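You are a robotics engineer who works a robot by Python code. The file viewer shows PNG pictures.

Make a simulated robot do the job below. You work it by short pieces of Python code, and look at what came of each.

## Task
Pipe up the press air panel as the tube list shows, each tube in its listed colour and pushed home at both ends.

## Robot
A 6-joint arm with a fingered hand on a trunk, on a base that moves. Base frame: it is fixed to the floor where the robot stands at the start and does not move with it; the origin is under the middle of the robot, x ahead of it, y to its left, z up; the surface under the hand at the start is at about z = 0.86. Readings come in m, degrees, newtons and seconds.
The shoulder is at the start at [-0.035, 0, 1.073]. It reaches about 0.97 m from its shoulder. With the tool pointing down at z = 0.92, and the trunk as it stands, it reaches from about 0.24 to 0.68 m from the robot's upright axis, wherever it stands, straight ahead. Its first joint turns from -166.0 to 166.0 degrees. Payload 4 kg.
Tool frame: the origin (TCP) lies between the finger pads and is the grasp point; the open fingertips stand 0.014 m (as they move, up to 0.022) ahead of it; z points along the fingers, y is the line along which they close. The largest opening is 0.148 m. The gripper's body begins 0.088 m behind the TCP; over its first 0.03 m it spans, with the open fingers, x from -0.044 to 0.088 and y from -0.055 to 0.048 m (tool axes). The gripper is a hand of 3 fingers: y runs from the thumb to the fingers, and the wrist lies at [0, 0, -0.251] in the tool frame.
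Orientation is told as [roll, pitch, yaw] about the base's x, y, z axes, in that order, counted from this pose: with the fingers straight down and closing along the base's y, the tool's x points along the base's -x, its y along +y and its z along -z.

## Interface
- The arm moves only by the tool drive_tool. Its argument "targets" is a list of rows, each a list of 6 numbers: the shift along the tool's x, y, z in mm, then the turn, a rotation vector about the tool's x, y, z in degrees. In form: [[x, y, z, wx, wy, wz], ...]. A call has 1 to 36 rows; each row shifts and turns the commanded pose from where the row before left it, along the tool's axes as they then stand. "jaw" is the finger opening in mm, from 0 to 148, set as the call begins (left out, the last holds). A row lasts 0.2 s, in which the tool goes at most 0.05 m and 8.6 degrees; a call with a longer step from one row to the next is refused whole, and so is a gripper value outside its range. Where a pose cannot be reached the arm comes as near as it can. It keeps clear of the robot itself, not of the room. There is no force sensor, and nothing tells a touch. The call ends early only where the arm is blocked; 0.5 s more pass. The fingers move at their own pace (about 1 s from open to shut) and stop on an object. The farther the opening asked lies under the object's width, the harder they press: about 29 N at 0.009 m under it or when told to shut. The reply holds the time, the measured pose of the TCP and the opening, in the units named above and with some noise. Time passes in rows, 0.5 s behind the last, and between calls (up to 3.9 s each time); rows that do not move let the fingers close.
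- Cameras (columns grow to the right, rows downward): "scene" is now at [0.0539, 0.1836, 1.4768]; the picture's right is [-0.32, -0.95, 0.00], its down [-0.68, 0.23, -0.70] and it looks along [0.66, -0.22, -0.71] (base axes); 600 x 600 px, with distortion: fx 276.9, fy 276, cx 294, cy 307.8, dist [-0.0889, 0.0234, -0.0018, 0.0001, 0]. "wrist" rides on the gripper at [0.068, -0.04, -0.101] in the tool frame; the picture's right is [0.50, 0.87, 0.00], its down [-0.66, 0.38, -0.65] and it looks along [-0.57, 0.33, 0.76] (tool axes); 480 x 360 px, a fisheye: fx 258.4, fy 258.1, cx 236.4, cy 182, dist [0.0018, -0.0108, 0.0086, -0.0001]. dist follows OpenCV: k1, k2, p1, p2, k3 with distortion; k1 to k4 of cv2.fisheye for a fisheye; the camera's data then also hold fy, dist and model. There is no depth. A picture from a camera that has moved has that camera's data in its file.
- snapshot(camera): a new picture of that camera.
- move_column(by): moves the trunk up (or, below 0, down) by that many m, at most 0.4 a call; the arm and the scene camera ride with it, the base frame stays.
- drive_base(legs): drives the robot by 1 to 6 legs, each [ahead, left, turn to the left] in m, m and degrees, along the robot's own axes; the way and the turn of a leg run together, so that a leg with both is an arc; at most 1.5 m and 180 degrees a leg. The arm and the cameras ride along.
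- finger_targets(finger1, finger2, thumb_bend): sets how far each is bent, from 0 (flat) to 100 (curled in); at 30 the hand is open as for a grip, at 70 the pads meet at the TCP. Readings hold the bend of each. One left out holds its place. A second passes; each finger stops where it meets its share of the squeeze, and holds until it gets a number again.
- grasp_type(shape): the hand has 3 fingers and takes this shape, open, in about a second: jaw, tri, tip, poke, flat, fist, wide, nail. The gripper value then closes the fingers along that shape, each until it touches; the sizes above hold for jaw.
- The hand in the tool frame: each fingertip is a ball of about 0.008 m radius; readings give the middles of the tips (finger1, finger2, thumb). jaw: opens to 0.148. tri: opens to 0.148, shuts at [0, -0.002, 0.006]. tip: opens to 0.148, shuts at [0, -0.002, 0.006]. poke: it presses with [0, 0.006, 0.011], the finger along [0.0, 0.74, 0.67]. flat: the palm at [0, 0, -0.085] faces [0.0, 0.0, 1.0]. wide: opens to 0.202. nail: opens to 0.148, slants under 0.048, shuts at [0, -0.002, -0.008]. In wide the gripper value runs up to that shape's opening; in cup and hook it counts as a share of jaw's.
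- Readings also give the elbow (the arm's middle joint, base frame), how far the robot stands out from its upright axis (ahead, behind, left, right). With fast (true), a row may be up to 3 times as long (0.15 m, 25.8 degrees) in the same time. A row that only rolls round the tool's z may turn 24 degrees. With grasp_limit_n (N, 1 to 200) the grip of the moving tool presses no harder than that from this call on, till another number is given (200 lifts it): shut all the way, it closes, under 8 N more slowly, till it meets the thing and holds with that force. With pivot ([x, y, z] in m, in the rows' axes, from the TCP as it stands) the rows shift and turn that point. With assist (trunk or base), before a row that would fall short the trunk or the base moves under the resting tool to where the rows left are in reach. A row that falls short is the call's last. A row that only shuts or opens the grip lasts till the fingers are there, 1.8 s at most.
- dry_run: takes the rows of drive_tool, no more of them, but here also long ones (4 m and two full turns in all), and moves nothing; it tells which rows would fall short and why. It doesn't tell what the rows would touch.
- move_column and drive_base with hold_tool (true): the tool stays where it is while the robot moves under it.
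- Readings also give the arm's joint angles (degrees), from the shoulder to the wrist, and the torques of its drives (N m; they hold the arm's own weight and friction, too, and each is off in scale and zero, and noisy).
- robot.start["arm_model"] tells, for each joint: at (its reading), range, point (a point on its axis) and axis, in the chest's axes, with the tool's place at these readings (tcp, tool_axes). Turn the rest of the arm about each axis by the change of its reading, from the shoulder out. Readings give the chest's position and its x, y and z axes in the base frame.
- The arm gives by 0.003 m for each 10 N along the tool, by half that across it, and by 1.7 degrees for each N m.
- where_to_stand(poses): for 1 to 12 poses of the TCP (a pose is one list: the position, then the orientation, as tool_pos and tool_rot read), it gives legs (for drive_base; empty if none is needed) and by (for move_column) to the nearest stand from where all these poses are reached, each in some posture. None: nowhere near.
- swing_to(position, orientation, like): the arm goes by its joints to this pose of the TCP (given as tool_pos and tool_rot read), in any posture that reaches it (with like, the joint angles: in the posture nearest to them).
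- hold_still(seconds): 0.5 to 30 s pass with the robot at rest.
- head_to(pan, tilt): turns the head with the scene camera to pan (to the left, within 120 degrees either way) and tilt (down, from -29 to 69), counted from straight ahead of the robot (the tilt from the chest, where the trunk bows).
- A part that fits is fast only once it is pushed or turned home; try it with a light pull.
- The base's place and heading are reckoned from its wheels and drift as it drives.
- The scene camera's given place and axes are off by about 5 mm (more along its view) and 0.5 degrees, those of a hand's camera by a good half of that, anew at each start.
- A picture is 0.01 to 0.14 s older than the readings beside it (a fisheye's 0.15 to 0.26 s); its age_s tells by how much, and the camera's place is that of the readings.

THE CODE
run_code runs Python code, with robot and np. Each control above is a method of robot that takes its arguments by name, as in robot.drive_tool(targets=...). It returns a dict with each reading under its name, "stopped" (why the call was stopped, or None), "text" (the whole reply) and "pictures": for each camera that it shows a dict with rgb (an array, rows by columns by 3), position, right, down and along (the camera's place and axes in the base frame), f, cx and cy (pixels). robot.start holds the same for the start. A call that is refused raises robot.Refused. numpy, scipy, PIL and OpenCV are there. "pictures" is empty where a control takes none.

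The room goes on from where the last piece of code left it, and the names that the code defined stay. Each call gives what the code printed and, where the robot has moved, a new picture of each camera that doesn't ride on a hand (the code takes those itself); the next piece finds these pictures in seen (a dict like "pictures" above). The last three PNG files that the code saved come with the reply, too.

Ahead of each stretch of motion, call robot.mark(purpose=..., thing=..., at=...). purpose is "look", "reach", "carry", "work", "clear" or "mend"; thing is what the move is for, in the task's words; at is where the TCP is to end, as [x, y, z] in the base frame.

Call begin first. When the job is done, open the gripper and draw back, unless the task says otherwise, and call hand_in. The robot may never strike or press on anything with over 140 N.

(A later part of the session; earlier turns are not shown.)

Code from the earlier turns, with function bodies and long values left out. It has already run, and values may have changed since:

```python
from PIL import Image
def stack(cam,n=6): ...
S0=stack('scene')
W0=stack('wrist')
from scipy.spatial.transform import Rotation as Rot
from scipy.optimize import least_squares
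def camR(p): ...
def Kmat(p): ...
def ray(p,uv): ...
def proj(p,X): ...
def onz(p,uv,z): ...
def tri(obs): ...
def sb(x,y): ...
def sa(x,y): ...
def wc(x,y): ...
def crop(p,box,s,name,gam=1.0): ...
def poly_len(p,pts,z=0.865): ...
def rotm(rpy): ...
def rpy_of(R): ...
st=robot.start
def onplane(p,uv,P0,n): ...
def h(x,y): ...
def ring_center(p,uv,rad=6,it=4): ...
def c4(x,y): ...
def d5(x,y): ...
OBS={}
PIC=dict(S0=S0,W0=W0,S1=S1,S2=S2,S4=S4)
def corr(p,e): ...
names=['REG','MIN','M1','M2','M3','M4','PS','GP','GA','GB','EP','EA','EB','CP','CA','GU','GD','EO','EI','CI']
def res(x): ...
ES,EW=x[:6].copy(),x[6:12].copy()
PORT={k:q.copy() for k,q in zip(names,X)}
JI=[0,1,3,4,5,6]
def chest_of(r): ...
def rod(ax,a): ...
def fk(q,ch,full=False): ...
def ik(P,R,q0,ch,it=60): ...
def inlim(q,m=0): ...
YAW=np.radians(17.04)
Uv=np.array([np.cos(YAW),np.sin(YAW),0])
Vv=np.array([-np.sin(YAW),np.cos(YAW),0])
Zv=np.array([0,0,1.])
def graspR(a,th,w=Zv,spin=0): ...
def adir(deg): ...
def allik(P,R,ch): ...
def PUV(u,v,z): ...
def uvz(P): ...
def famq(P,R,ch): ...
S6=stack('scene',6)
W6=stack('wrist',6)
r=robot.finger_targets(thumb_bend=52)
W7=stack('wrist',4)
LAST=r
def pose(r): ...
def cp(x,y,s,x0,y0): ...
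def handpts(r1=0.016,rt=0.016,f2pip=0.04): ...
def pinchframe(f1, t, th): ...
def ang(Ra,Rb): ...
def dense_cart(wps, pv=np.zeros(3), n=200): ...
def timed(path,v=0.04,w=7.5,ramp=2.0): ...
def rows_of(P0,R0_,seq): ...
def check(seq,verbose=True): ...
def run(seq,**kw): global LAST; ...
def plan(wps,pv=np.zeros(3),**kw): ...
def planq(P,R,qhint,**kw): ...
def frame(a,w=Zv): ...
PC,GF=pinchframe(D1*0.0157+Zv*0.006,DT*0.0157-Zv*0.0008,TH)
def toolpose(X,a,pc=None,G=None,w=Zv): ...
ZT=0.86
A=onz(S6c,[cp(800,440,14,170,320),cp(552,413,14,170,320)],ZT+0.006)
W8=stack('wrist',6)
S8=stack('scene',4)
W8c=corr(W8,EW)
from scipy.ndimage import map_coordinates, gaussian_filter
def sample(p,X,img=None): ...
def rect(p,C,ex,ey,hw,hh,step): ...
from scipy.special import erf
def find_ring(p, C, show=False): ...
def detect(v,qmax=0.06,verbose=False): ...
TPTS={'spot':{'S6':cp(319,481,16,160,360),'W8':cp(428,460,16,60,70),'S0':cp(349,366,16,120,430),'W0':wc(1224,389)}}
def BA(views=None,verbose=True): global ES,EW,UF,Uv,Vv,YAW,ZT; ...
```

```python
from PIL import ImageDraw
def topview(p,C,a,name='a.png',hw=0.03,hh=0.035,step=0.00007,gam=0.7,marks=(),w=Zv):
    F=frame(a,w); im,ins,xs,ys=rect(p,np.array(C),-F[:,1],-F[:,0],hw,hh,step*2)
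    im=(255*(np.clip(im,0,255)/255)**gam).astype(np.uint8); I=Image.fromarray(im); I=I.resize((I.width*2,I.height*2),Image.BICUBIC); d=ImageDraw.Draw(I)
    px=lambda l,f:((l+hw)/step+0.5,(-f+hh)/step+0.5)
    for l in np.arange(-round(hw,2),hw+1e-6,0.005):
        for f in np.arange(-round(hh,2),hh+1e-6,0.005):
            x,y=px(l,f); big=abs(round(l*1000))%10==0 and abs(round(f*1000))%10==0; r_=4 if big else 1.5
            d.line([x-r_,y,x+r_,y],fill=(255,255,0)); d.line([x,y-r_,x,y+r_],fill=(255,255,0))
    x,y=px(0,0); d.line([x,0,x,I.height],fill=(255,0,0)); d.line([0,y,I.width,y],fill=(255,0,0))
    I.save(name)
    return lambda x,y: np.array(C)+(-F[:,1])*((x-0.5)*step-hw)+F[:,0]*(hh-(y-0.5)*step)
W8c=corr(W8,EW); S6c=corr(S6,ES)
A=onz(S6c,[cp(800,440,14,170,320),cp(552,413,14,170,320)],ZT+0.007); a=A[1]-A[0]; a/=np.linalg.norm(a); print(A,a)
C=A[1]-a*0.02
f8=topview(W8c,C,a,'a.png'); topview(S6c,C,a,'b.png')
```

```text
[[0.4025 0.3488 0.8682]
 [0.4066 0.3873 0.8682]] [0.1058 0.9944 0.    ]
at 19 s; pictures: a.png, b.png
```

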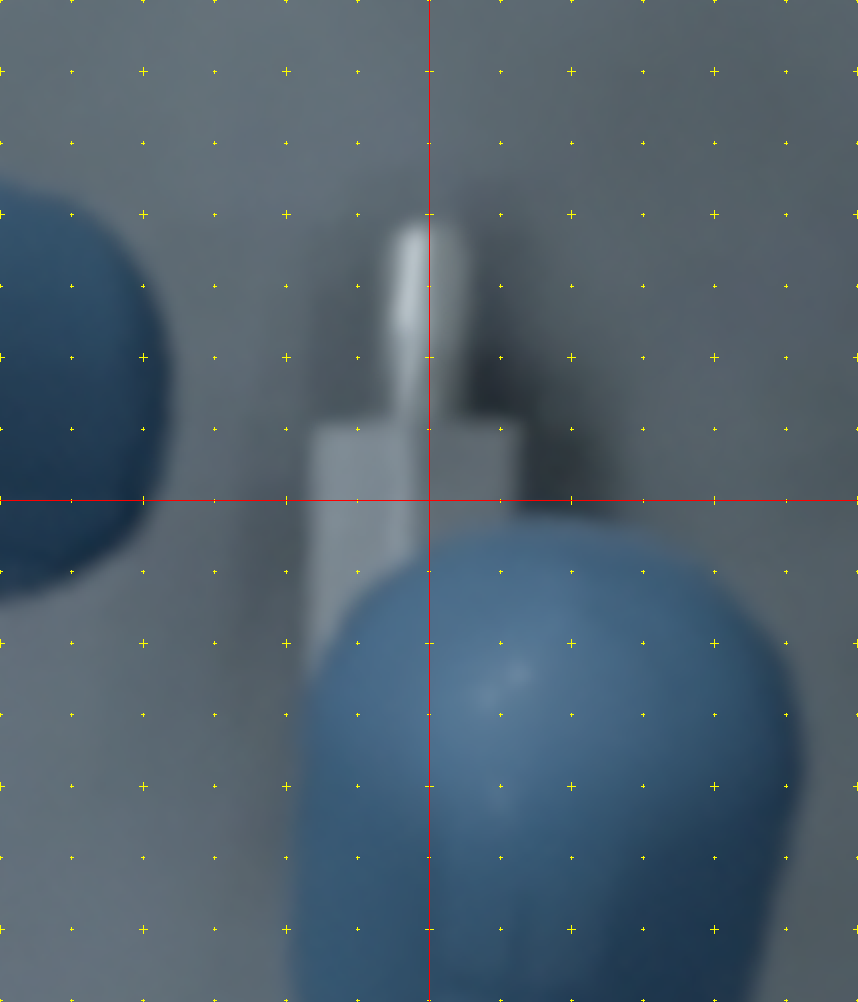

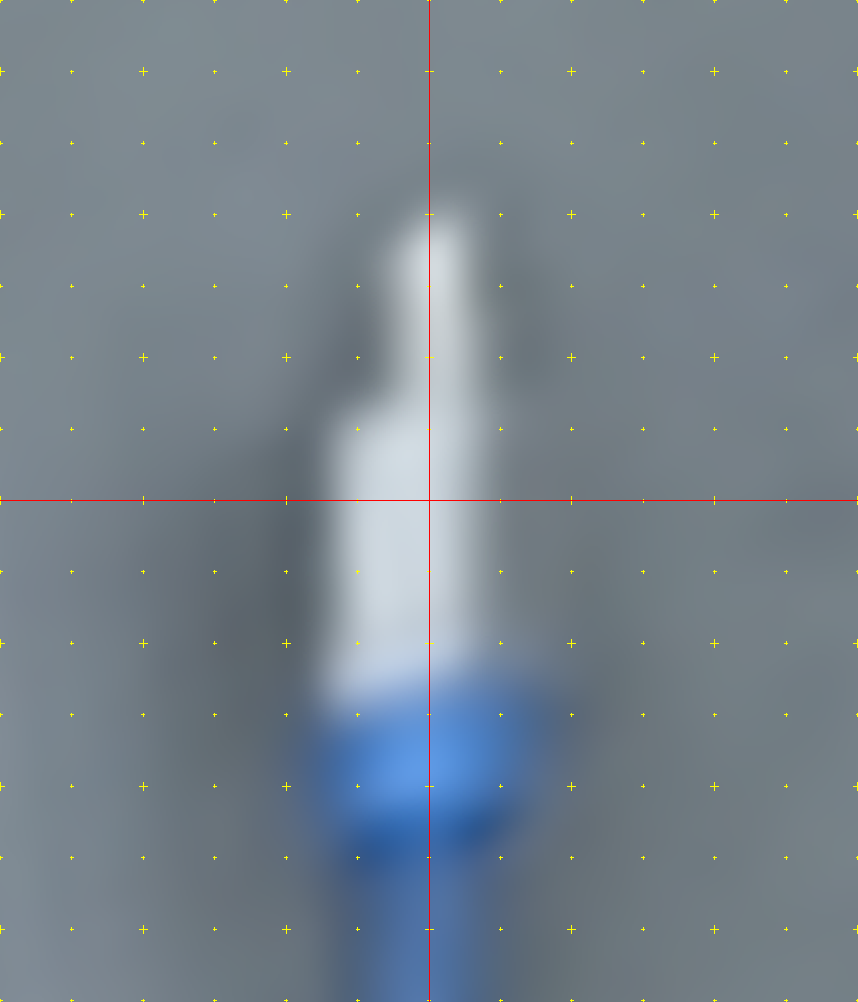

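```python
Fr=f8(417,421); a=adir(np.degrees(np.arctan2(a[1],a[0]))-1.0)
X=Fr-a*0.014; X[2]=ZT+0.0092
P,R=toolpose(X,a); seq=plan([(P,R)],v=0.02); check(seq)
run(seq)
W9=stack('wrist',6); PIC['W9']=W9; print(detect('W9',verbose=True))
crop(W9,(0,0,480,360),3,'b.png',0.8)
W9c=corr(W9,EW); topview(W9c,Fr,a,'a.png')
print(proj(W9c,onz(W8c,TPTS['spot']['W8'],ZT)))
```

```text
rows 5 ok True ikerr 0.0 qend [-33.   9. 120.  68.  14.   9.] min [-33.   4. 117.  45.  14.   9.] max [-33.   9. 120.  68.  19.  32.] step [0. 1. 1. 8. 2. 8.] zmin 0.8633 umax 0.5234
t 20.0 err mm [-1.2 -1.5  1.6] deg 0.21 q [-32.8, 8.4, 0.0, 120.3, 67.1, 13.8, 9.6]
{}
[[56.8301 79.481 ]]
at 20 s; pictures: scene, b.png, a.png
```

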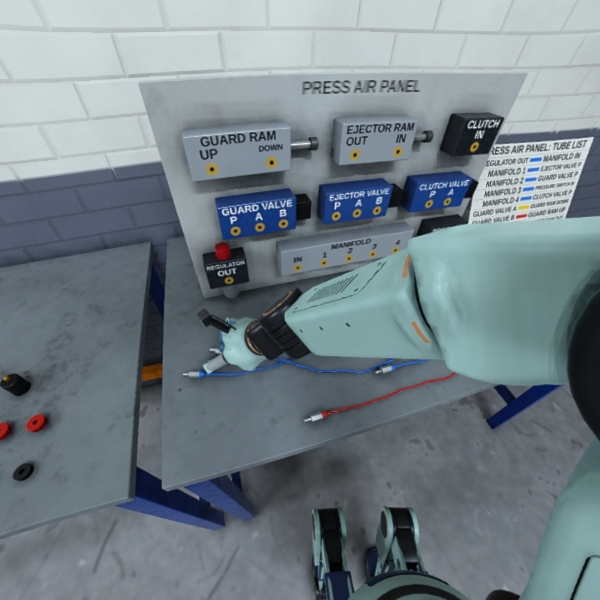

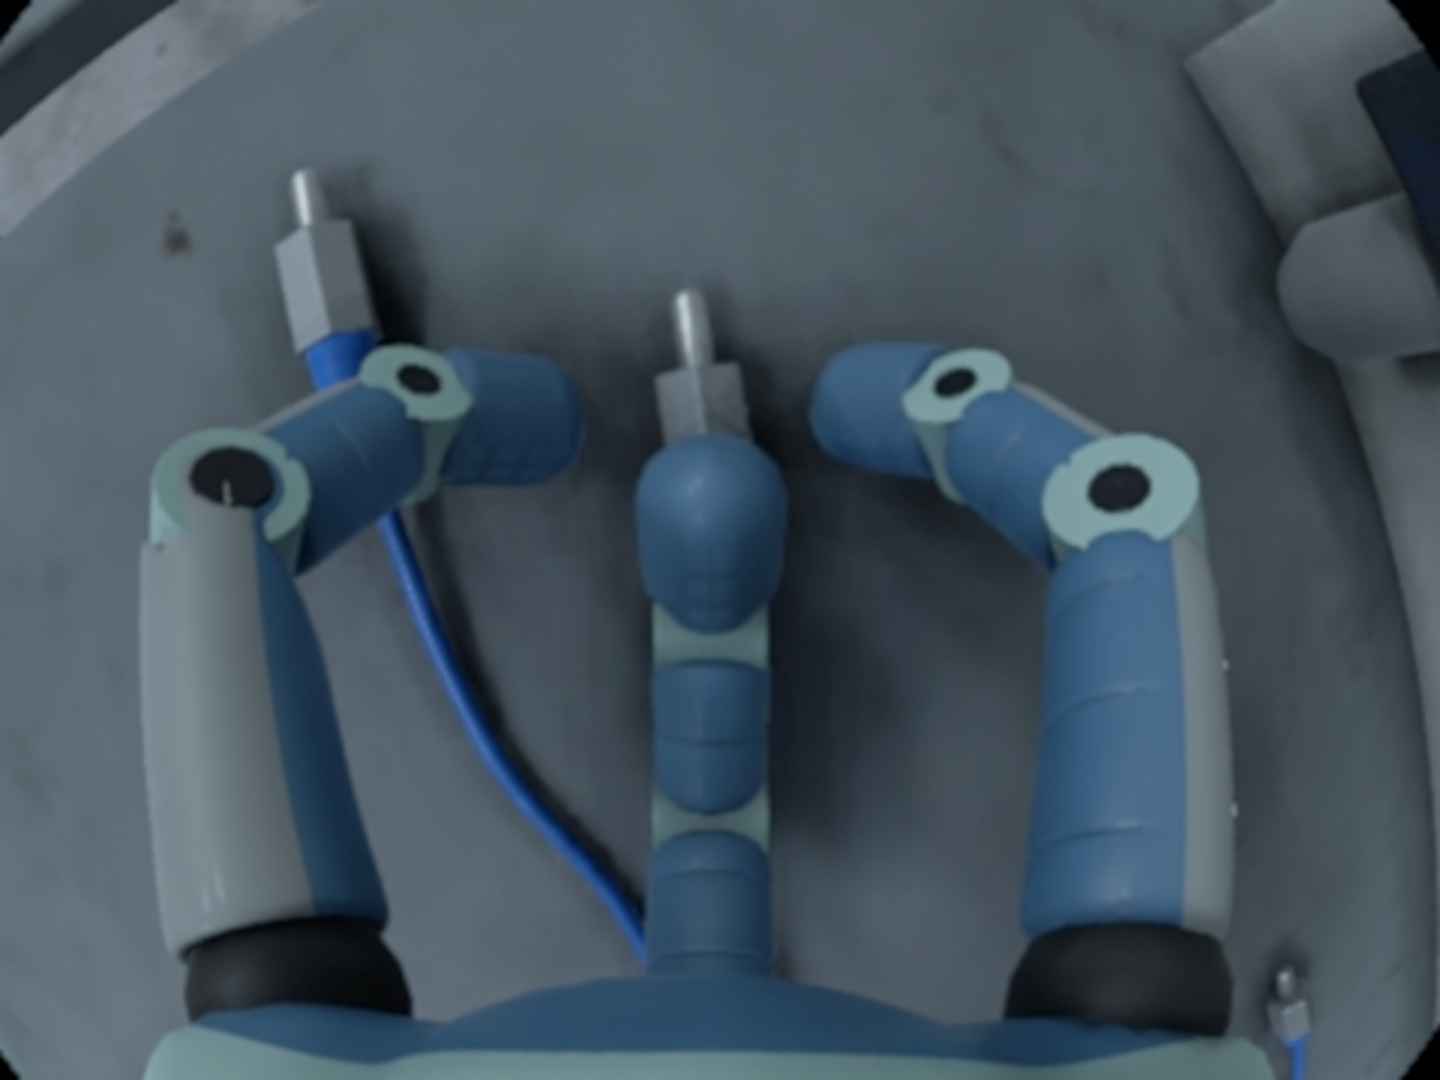

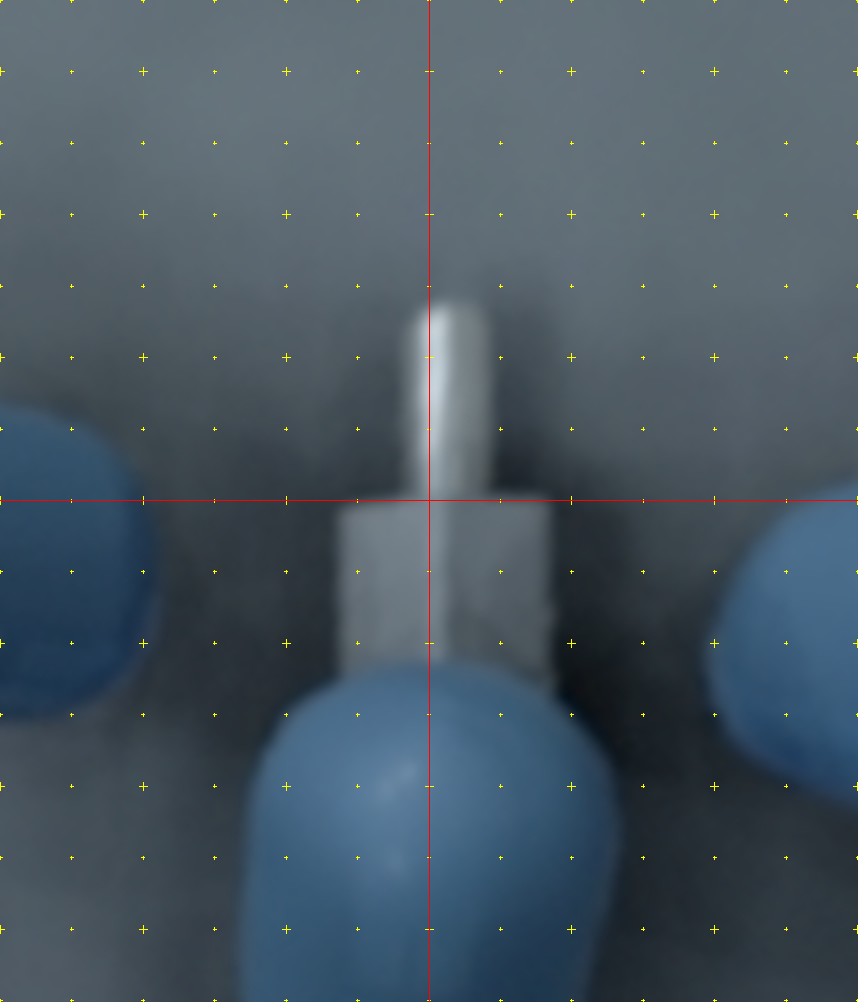

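```python
print({k:v for k,v in W9.items() if k in('position','along','right','age_s')})
s_=robot.snapshot(camera='wrist'); print(s_['text'],s_['taken'])
for i in range(4):
    p=robot.snapshot(camera='wrist')['pictures']['wrist']; print(p['position'],p['along'],p['age_s'])
W9=stack('wrist',6); PIC['W9']=W9
W9c=corr(W9,EW); topview(W9c,Fr,a,'a.png')
crop(W9,(35,55,85,105),16,'b.png')
print(proj(W9c,onz(W8c,TPTS['spot']['W8'],ZT)))
```

```text
{'position': array([0.377 , 0.3541, 0.993 ]), 'right': array([ 0.9454, -0.2656,  0.1888]), 'along': array([ 0.1725, -0.0835, -0.9815]), 'age_s': 0.174}
taken 
[0.377  0.3541 0.993 ] [ 0.1725 -0.0835 -0.9815] 0.174
[0.377  0.3541 0.993 ] [ 0.1725 -0.0835 -0.9815] 0.174
[0.377  0.3541 0.993 ] [ 0.1725 -0.0835 -0.9815] 0.174
[0.377  0.3541 0.993 ] [ 0.1725 -0.0835 -0.9815] 0.174
[[56.8301 79.481 ]]
at 20 s; pictures: a.png, b.png
```

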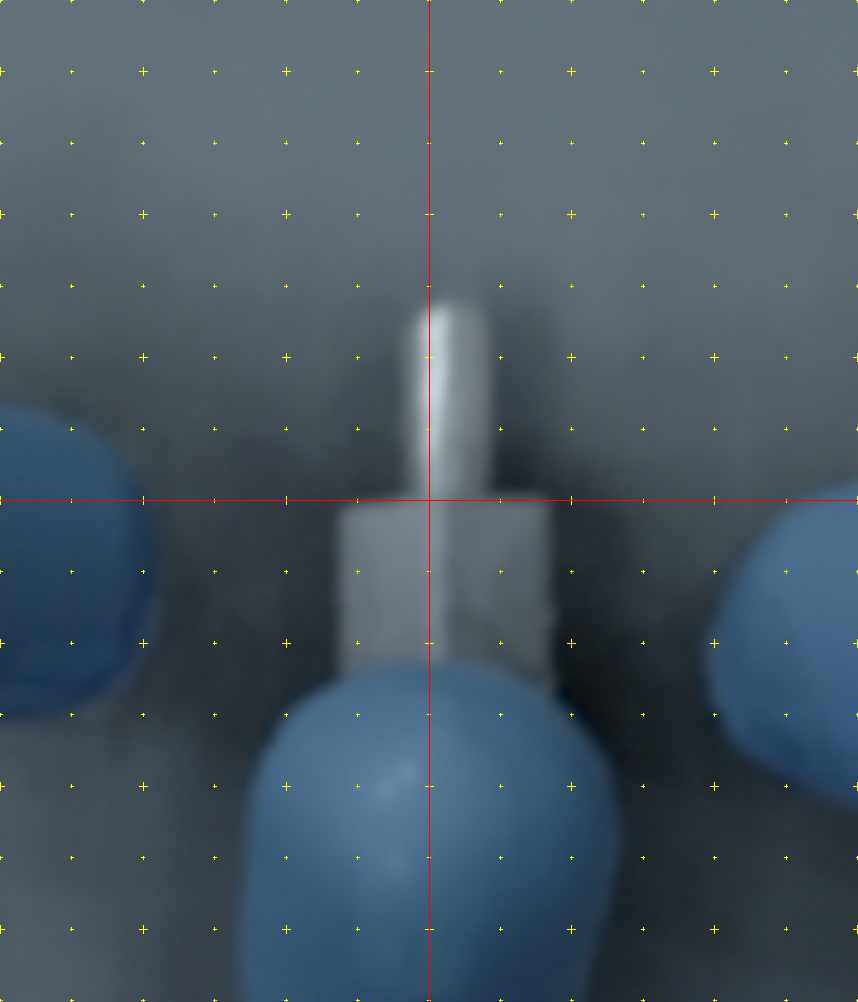

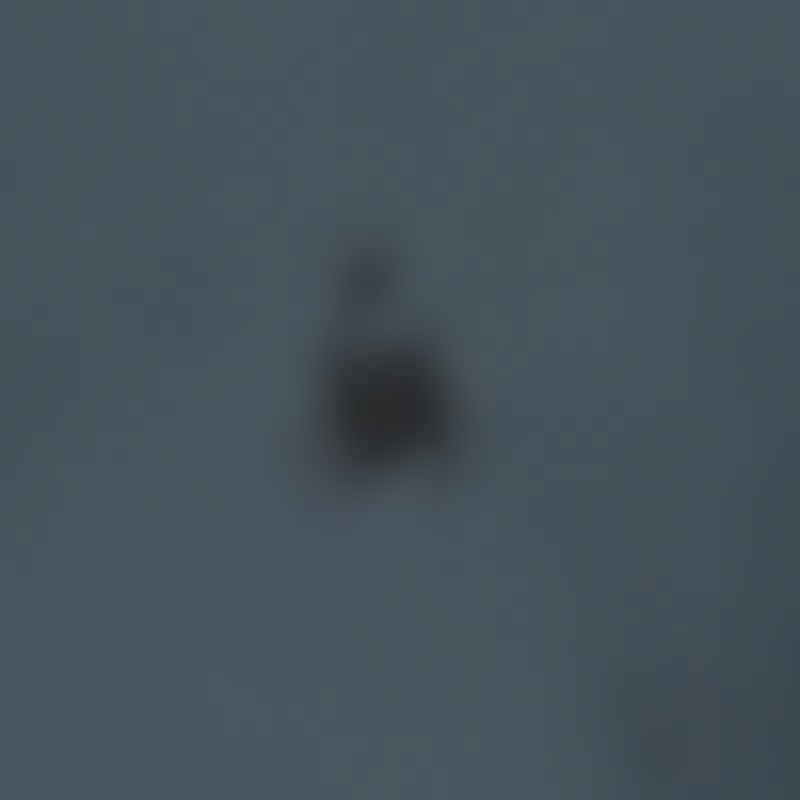

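```python
P_,R_=pose(LAST)
LAST=robot.hold_still(seconds=0.5); P2,R2=pose(LAST); print((P2-P_)*1000,(P2-P)*1000,ang(R2,R),LAST['fingertips'],LAST['joint torques'])
def snap(cam='wrist'): return robot.snapshot(camera=cam)['pictures'][cam]
W9=snap(); PIC['W9']=W9; print(np.abs(snap()['rgb'].astype(int)-W9['rgb']).mean())
W9c=corr(W9,EW); topview(W9c,Fr,a,'a.png')
crop(W9,(35,55,85,105),16,'b.png')
print(proj(W9c,onz(W8c,TPTS['spot']['W8'],ZT)))
```

```text
[0.1 0.2 0.1] [-1.0603 -1.2779  1.6926] 0.13643808697290105 [[0.0252, 0.0135, 0.0059], [0.0123, -0.0064, -0.0197], [0.0001, -0.0315, -0.0013]] [-1.93, -20.47, -0.3, -7.42, 0.1, 0.22, 0.0]
5.308115354938272
[[56.8924 79.9073]]
at 21 s; pictures: scene, a.png, b.png
```

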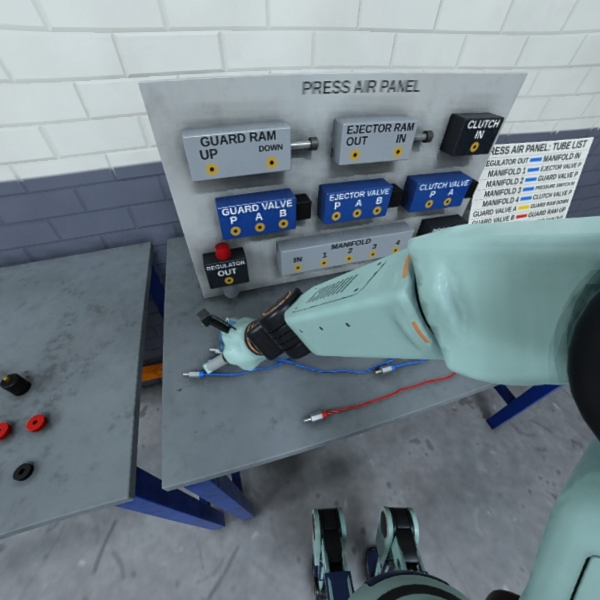

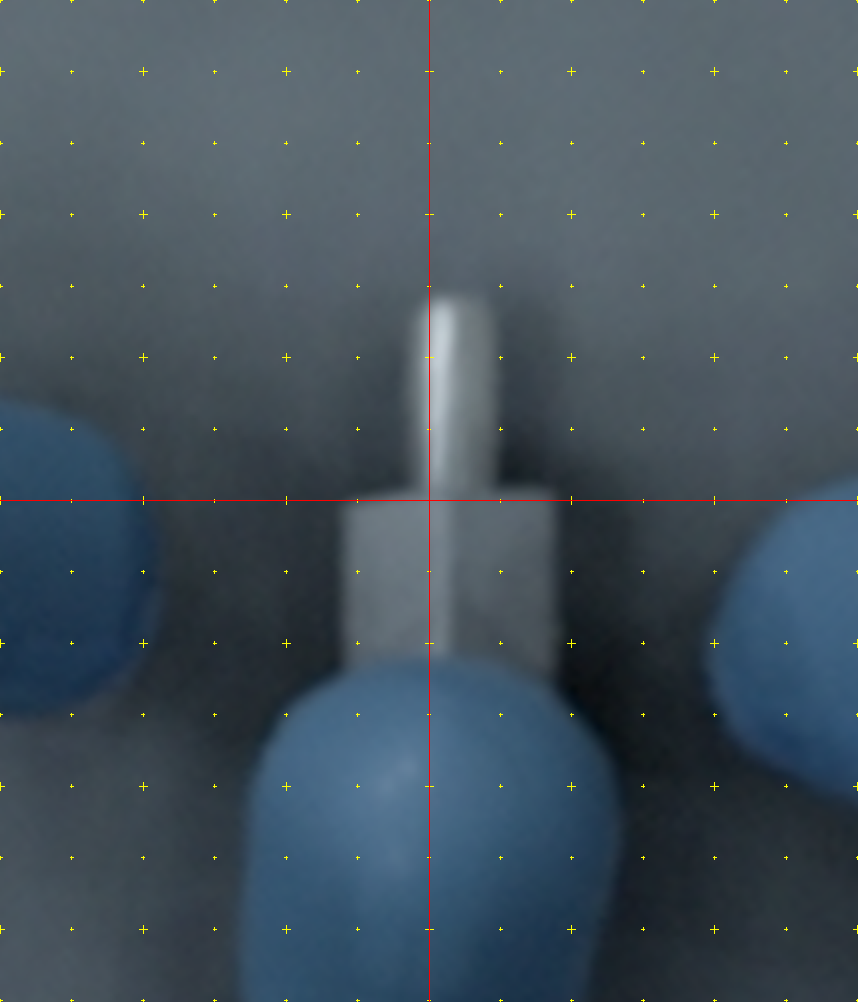

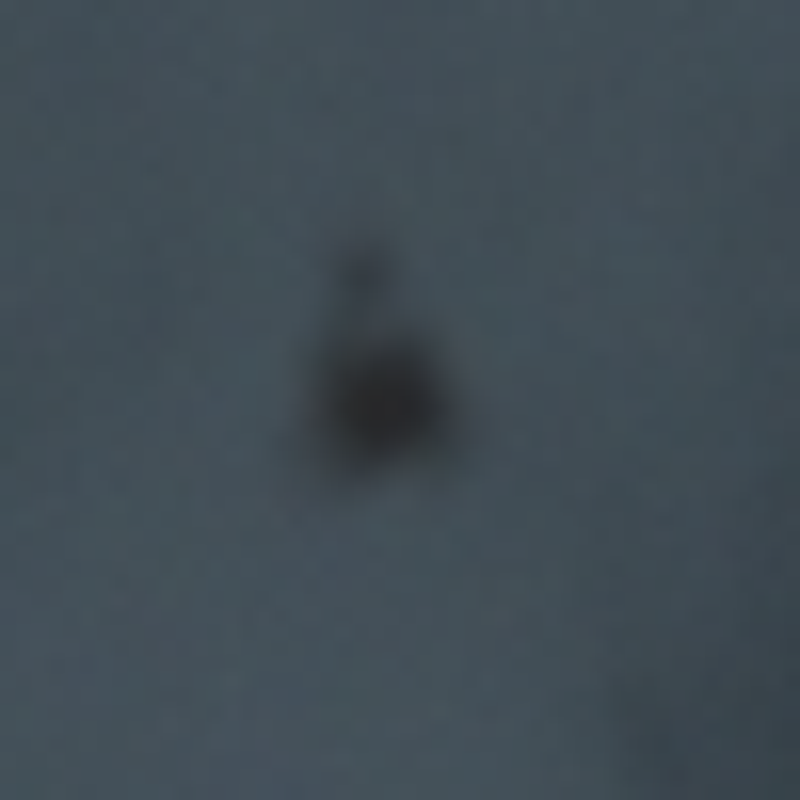

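```python
def toolcam(p,r,e=None):
    # camera in tool frame
    P,R=pose(r); q=dict(p); q['position']=R.T@(p['position']-P); q['right'],q['down'],q['along']=camR(p)@R
    return corr(q,EW if e is None else e)
def overlay(p,box,s,name,pts=(),circ=(),lines=(),gam=0.7):
    a=(255*(p['rgb']/255.)**gam).astype(np.uint8); I=Image.fromarray(a).crop(box); I=I.resize((I.width*s,I.height*s),Image.BICUBIC); d=ImageDraw.Draw(I)
    T=lambda uv:[((u-box[0]+.5)*s-.5,(v-box[1]+.5)*s-.5) for u,v in uv]
    for X in pts:
        (x,y),=T(proj(p,X)); d.line([x-5,y,x+5,y],fill=(255,0,0)); d.line([x,y-5,x,y+5],fill=(255,0,0))
    for X,rr in circ:
        v=np.array(X)-p['position']; e1=np.cross(v,[0.3,0.5,0.1]); e1/=np.linalg.norm(e1); e2=np.cross(v,e1); e2/=np.linalg.norm(e2)
        d.line(T(proj(p,[X+rr*(np.cos(t)*e1+np.sin(t)*e2) for t in np.linspace(0,6.284,50)])),fill=(255,255,0))
    for L in lines: d.line(T(proj(p,L)),fill=(0,255,0))
    I.save(name)
W9=stack('wrist',6); PIC['W9']=W9
T9=toolcam(W9,LAST); ft=np.array(LAST['fingertips'])
overlay(T9,(130,80,330,220),7,'a.png',pts=list(ft)+[PC],circ=[(f,0.008) for f in ft])
T0=toolcam(W0,st); ft0=np.array(st['fingertips'])
overlay(T0,(40,60,440,300),3,'b.png',pts=list(ft0),circ=[(f,0.008) for f in ft0])
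print(toolcam(W9,LAST,np.zeros(6))['position'],toolcam(W0,st,np.zeros(6))['position'],camR(toolcam(W9,LAST,np.zeros(6))),camR(toolcam(W0,st,np.zeros(6))))
```

```text
[ 0.0677 -0.0377 -0.0995] [ 0.0692 -0.0394 -0.1004] [[ 0.4996  0.8663  0.0044]
 [-0.6537  0.3804 -0.6542]
 [-0.5684  0.3239  0.7563]] [[ 0.4999  0.8661  0.001 ]
 [-0.6535  0.3778 -0.6559]
 [-0.5684  0.3272  0.7548]]
at 21 s; pictures: a.png, b.png
```

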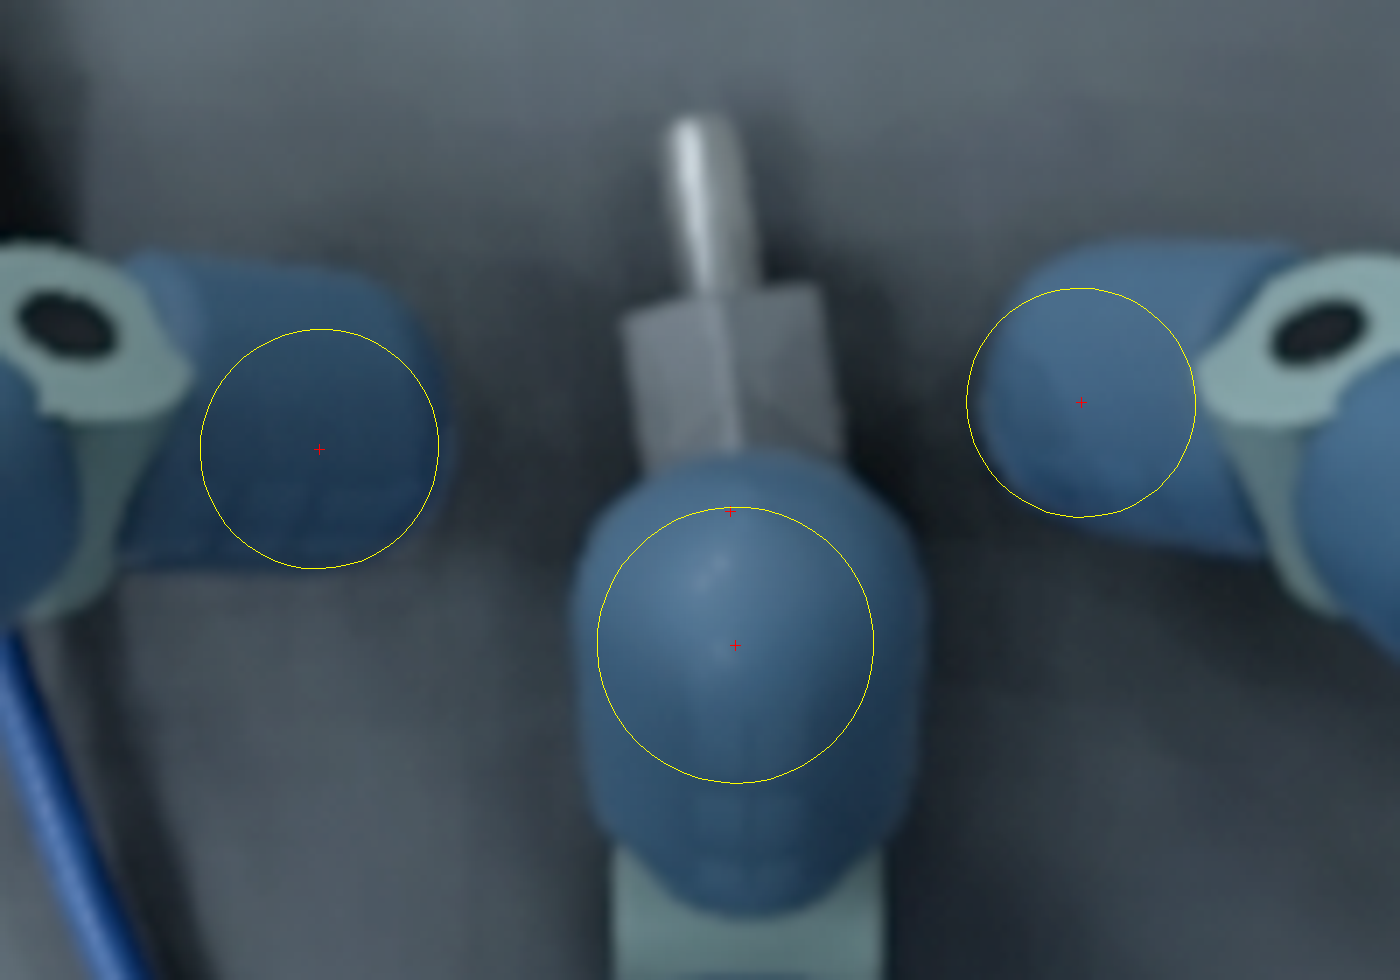

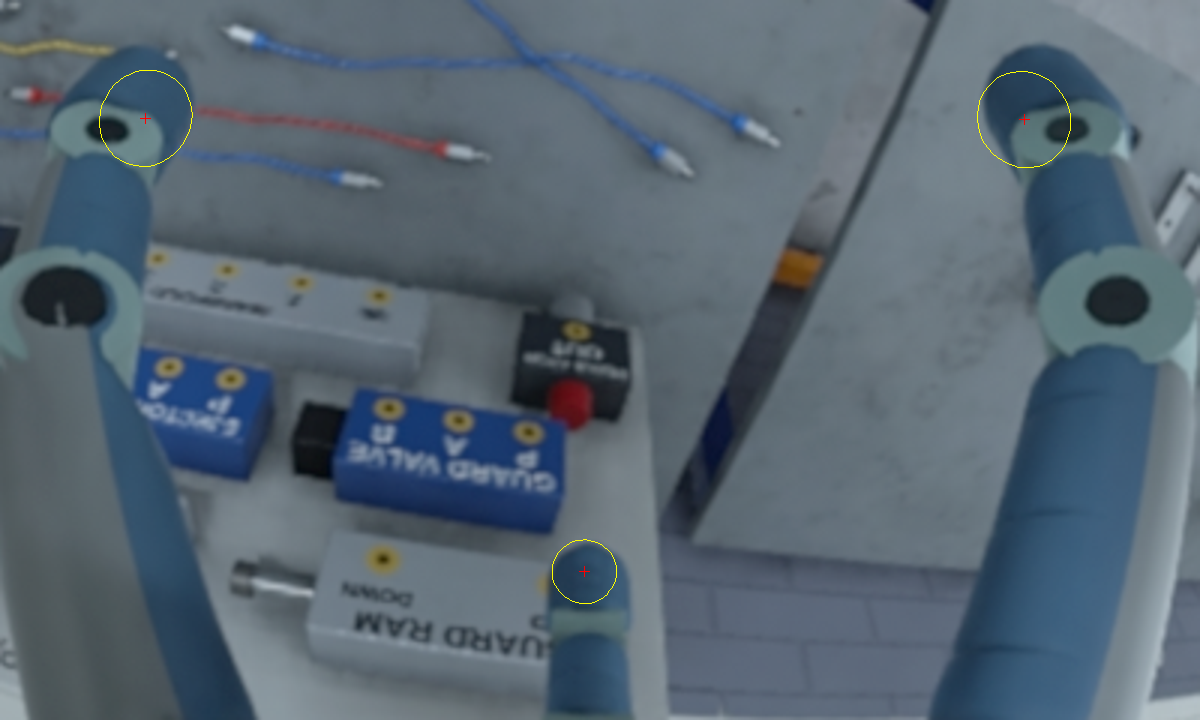

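```python
CN=np.array([0.068,-0.04,-0.101]); 
cr=np.array([0.5,np.sqrt(3)/2,0]); ca=np.array([-0.5678,0.3278,0.7551]); ca/=np.linalg.norm(ca); CRN=np.array([cr,np.cross(ca,cr),ca])
def camtool(p):
    U_,_,V_=np.linalg.svd(camR(p).T@CRN); R=U_@V_; return p['position']-R@CN,R
for nm,p,r_ in [('W0',W0,st),('W7',W7,r),('W9',W9,LAST)]:
    Pc,Rc=camtool(p); Pr,Rr_=pose(r_); Pf,Rf=fk(np.array(r_['joint angles'])[JI],chest_of(r_))
    rv=lambda A,B: np.degrees(Rot.from_matrix(A@B.T).as_rotvec()).round(2)
    print(nm,'cam-read',((Pc-Pr)*1000).round(2),rv(Rc,Rr_),'fk-read',((Pf-Pr)*1000).round(2),rv(Rf,Rr_),'cam-fk',((Pc-Pf)*1000).round(2))
print('W9 cam - aim',(camtool(W9)[0]-P)*1000)
print('W8 cam', camtool(W8)[0], 'aim', toolpose(np.r_[(A[0]+a*0.009)[:2],0.919],a)[0])
```

```text
W0 cam-read [-1.09  0.53 -0.59] [-0.04 -0.05 -0.01] fk-read [-0.18  0.02  0.42] [-0.03 -0.12  0.04] cam-fk [-0.9   0.51 -1.01]
W7 cam-read [-1.3   0.48  0.38] [-0.23  0.12  0.01] fk-read [-0.53 -0.21  0.48] [-0.1  -0.06 -0.06] cam-fk [-0.77  0.69 -0.1 ]
W9 cam-read [ 1.67 -0.37 -1.8 ] [0.13 0.19 0.16] fk-read [ 1.43 -0.16 -0.21] [ 0.03  0.11 -0.04] cam-fk [ 0.25 -0.21 -1.59]
W9 cam - aim [ 0.6145 -1.6489 -0.1098]
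W8 cam [0.4016 0.3498 0.9157] aim [0.4021 0.3502 0.9161]
at 21 s; pictures: none, as the robot has not moved
```

```python
def nudge(d,n=1,rest=1,dR=None,pv=None,**kw):
    P0,R0_=pose(LAST); d=np.array(d,float); seq=[]
    for i in range(1,n+1):
        R=R0_ if dR is None else Rot.from_rotvec(np.radians(dR)*i/n).as_matrix()@R0_
        pv_=PC if pv is None else pv
        seq.append((P0+R0_@pv_+d*i/n-R@pv_,R))
    return run(seq+[seq[-1]]*rest,**kw)
F=frame(a)
nudge(F@np.array([0.001,-0.0006,-0.003]),rest=0)
print(LAST['joint torques'])
LAST=robot.finger_targets(finger1=69,finger2=97,thumb_bend=65); print(LAST['bend'],LAST['fingertips'],LAST['opening'],LAST['tool_pos'],LAST['joint torques'])
W10=stack('wrist',6); T10=toolcam(W10,LAST); ft=np.array(LAST['fingertips'])
overlay(T10,(130,80,330,220),7,'a.png',pts=list(ft)+[PC],circ=[(f,0.008) for f in ft])
```

```text
t 21.2 err mm [ 1.1 -0.5 -1.1] deg 0.2 q [-32.8, 8.9, 0.0, 120.1, 68.3, 13.7, 8.3]
[-2.22, -20.04, -0.28, -7.3, 0.17, 0.19, -0.08]
[65.0, 97.0, 85.0] [[0.0136, 0.0057, 0.0092], [0.0183, -0.0113, -0.0402], [0.0, 0.0034, -0.0143]] 0.0119 [0.4014, 0.3515, 0.8675] [-2.06, -15.77, -0.24, -4.7, -0.07, 0.49, 0.02]
at 23 s; pictures: scene, a.png
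```

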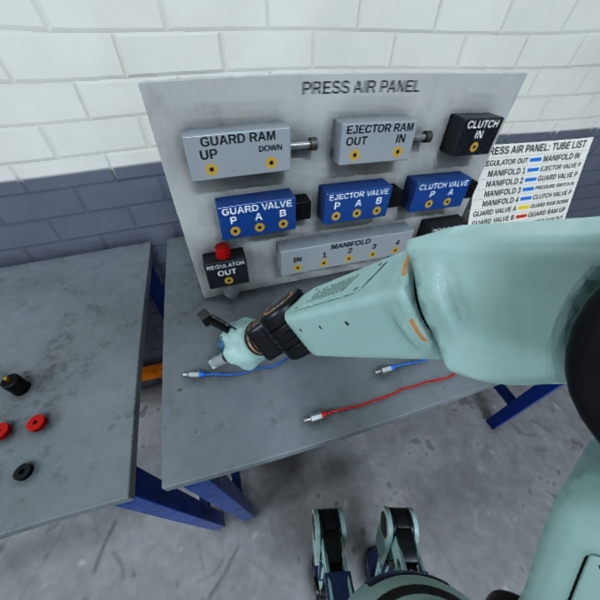

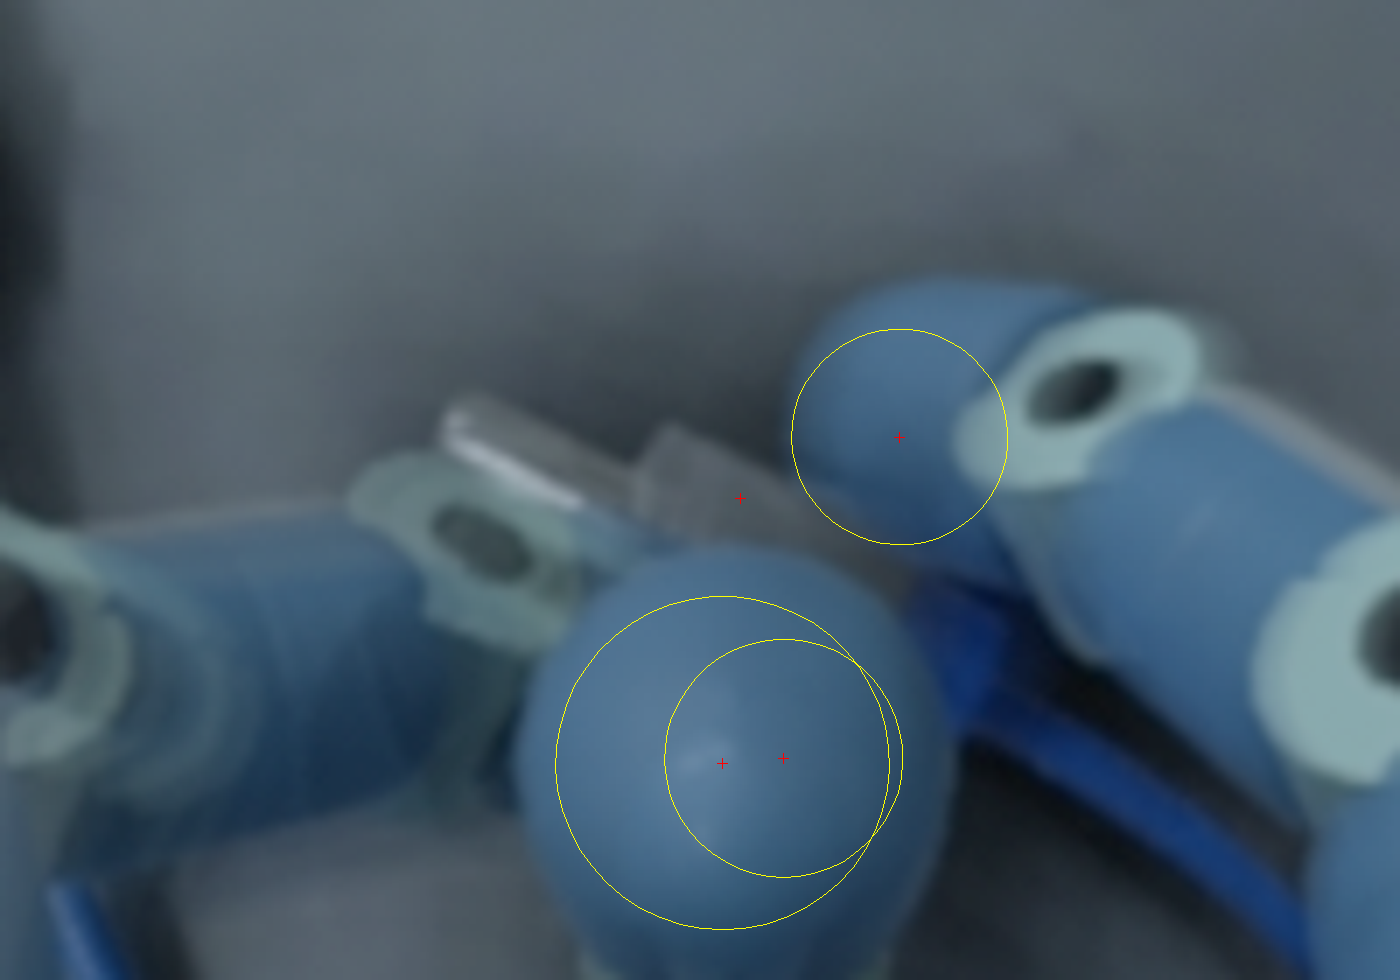

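```python
robot.mark(purpose="mend",thing="blue tube, left plug",at=[0.401,0.351,0.915])
LAST=robot.finger_targets(finger1=56,thumb_bend=50); print(LAST['bend'],LAST['fingertips'],LAST['opening'],LAST['tool_pos'],LAST['joint torques'])
Wt=stack('wrist',3); crop(Wt,(0,0,480,360),2,'a.png',0.7)
nudge([0,0,0.045],n=4,rest=3,jaw=40); print(LAST['bend'],LAST['fingertips'],LAST['opening'],LAST['tool_pos'],LAST['joint torques'])
W11=stack('wrist',6); crop(W11,(0,0,480,360),3,'b.png',0.7)
```

```text
[56.0, 97.0, 43.0] [[0.0294, 0.0159, 0.0052], [0.0177, -0.0115, -0.0401], [-0.0007, -0.0387, -0.0006]] 0.0475 [0.4009, 0.3518, 0.8653] [-2.0, -20.46, -0.27, -7.31, 0.11, 0.24, -0.03]
t 25.9 err mm [-0.8  0.7  0.6] deg 0.0 q [-33.7, 4.3, 0.0, 117.8, 46.5, 16.8, 31.4]
[61.0, 61.0, 56.0] [[0.0217, 0.0114, 0.0047], [-0.0206, 0.0129, 0.0046], [-0.0005, -0.0317, 0.0041]] 0.0456 [0.4001, 0.3525, 0.9109] [-1.84, -18.52, -0.13, -7.91, 0.16, -0.02, -0.06]
at 26 s; pictures: scene, a.png, b.png
```

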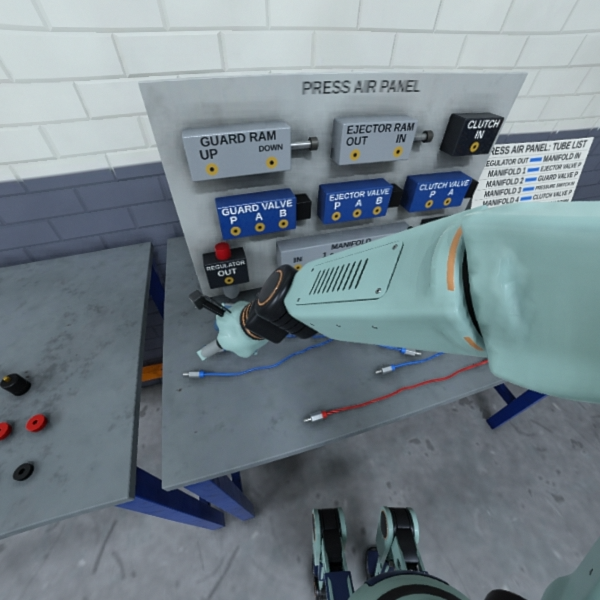

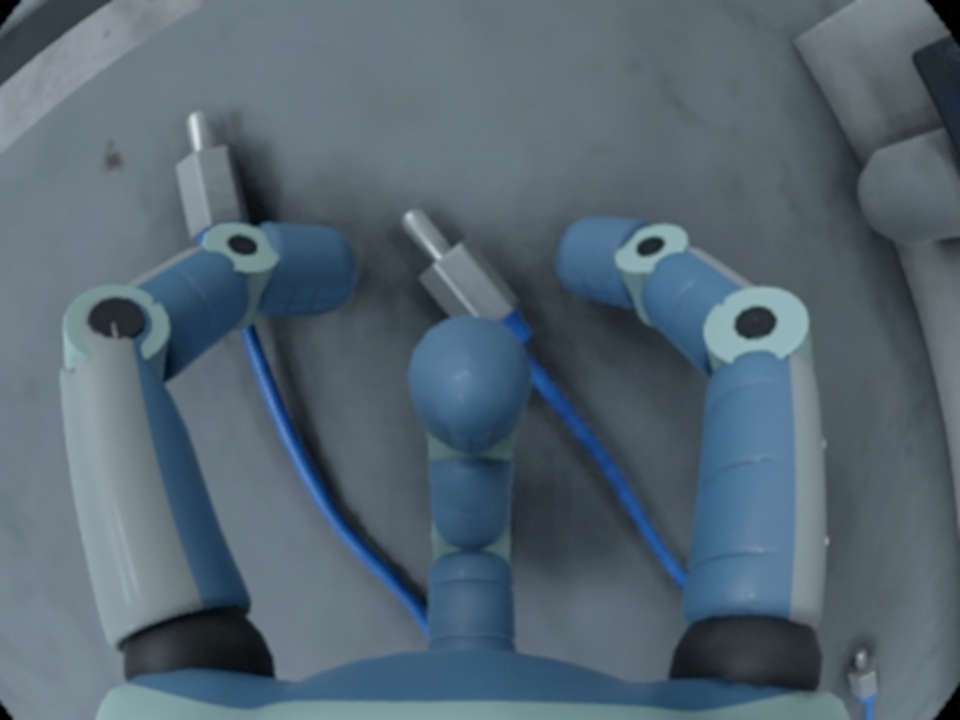

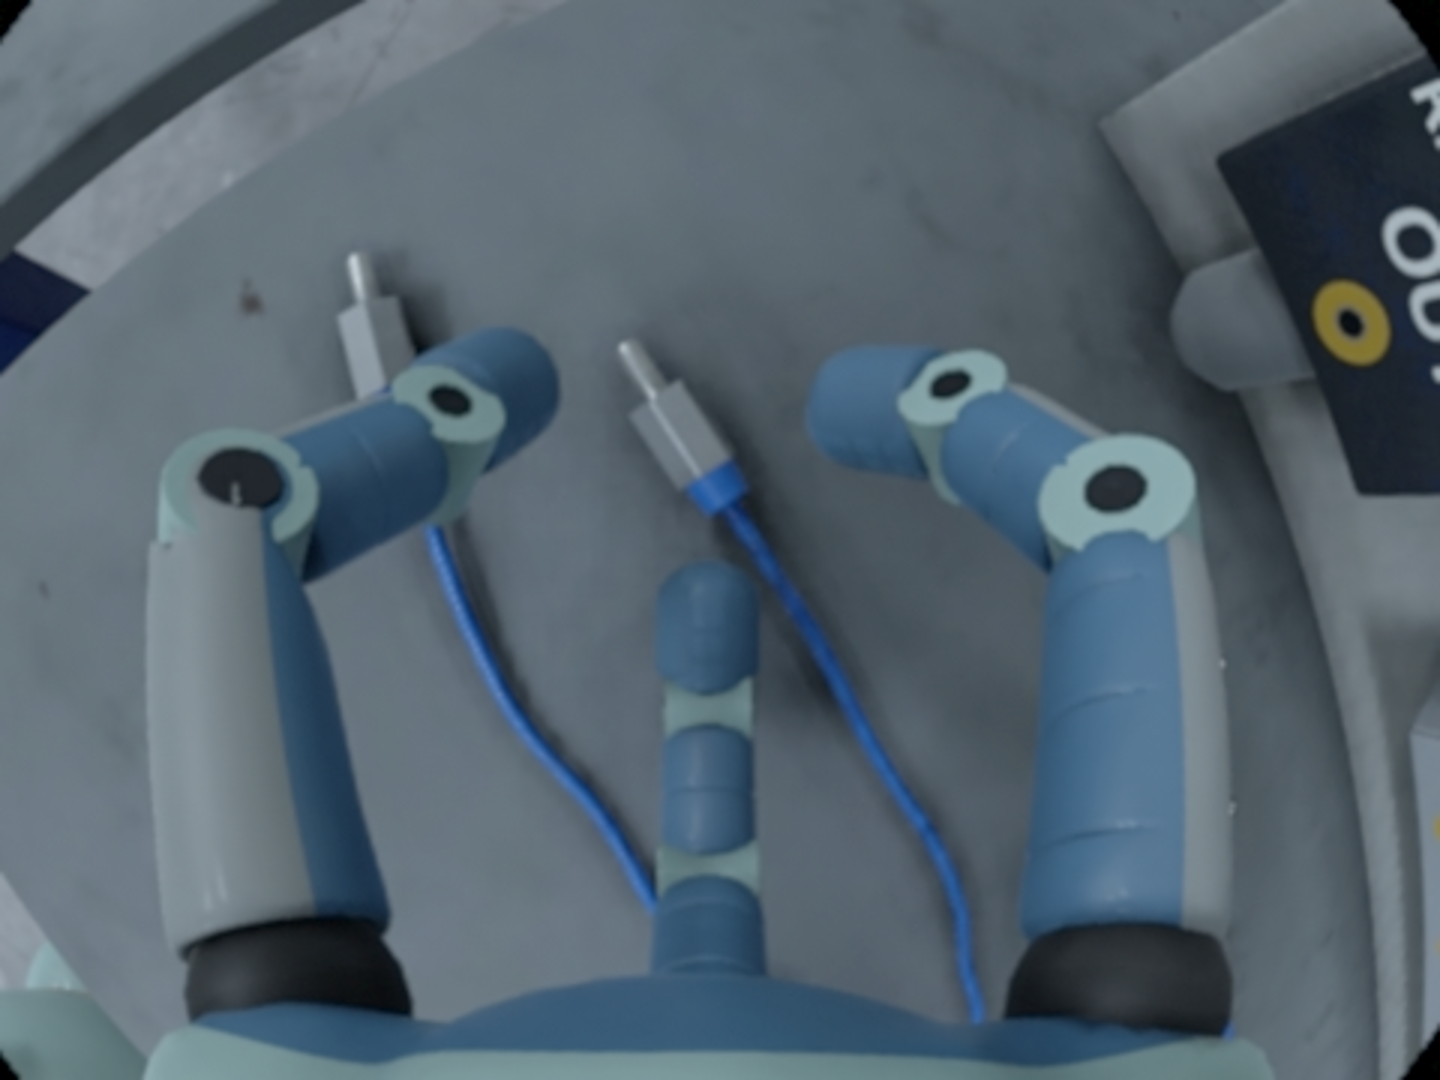

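```python
LAST=robot.hold_still(seconds=1.0); print(LAST['text'])
S11=stack('scene',4); crop(S11,(160,230,560,440),3,'a.png',0.9)
W11=stack('wrist',6); crop(W11,(0,0,480,360),3,'b.png',0.7)
```

```text
time: 26.9
tool_pos: [0.4001, 0.3525, 0.9109]
tool_rot: [-10.6, 39.2, -135.6]
opening: 0.0403
shape: jaw
bend: [59.0, 59.0, 59.0]
fingertips: [[0.024, 0.0145, 0.0053], [-0.0232, 0.0141, 0.0064], [-0.0002, -0.028, 0.0057]]
joint angles: [-33.7, 4.3, 0.0, 117.8, 46.5, 16.8, 31.3]
joint torques: [-2.06, -18.72, -0.41, -7.91, 0.16, -0.02, -0.02]
elbow: [0.1026, 0.0372, 1.3054]
trunk travel left (down, up): [-0.105, 0.212]
robot x, y, heading: [-0.0019, 0.0012, 0.3]
stands out: [0.452, 0.318, 0.386, 0.26]
chest position: [-0.0621, -0.0003, 0.9612]
chest axes: [[0.9769, 0.0, -0.2135], [0.0, 1.0, 0.0], [0.2135, 0.0, 0.9769]]
head pan, tilt: [0.5, 46.9]
at 27 s; pictures: scene, a.png, b.png
```

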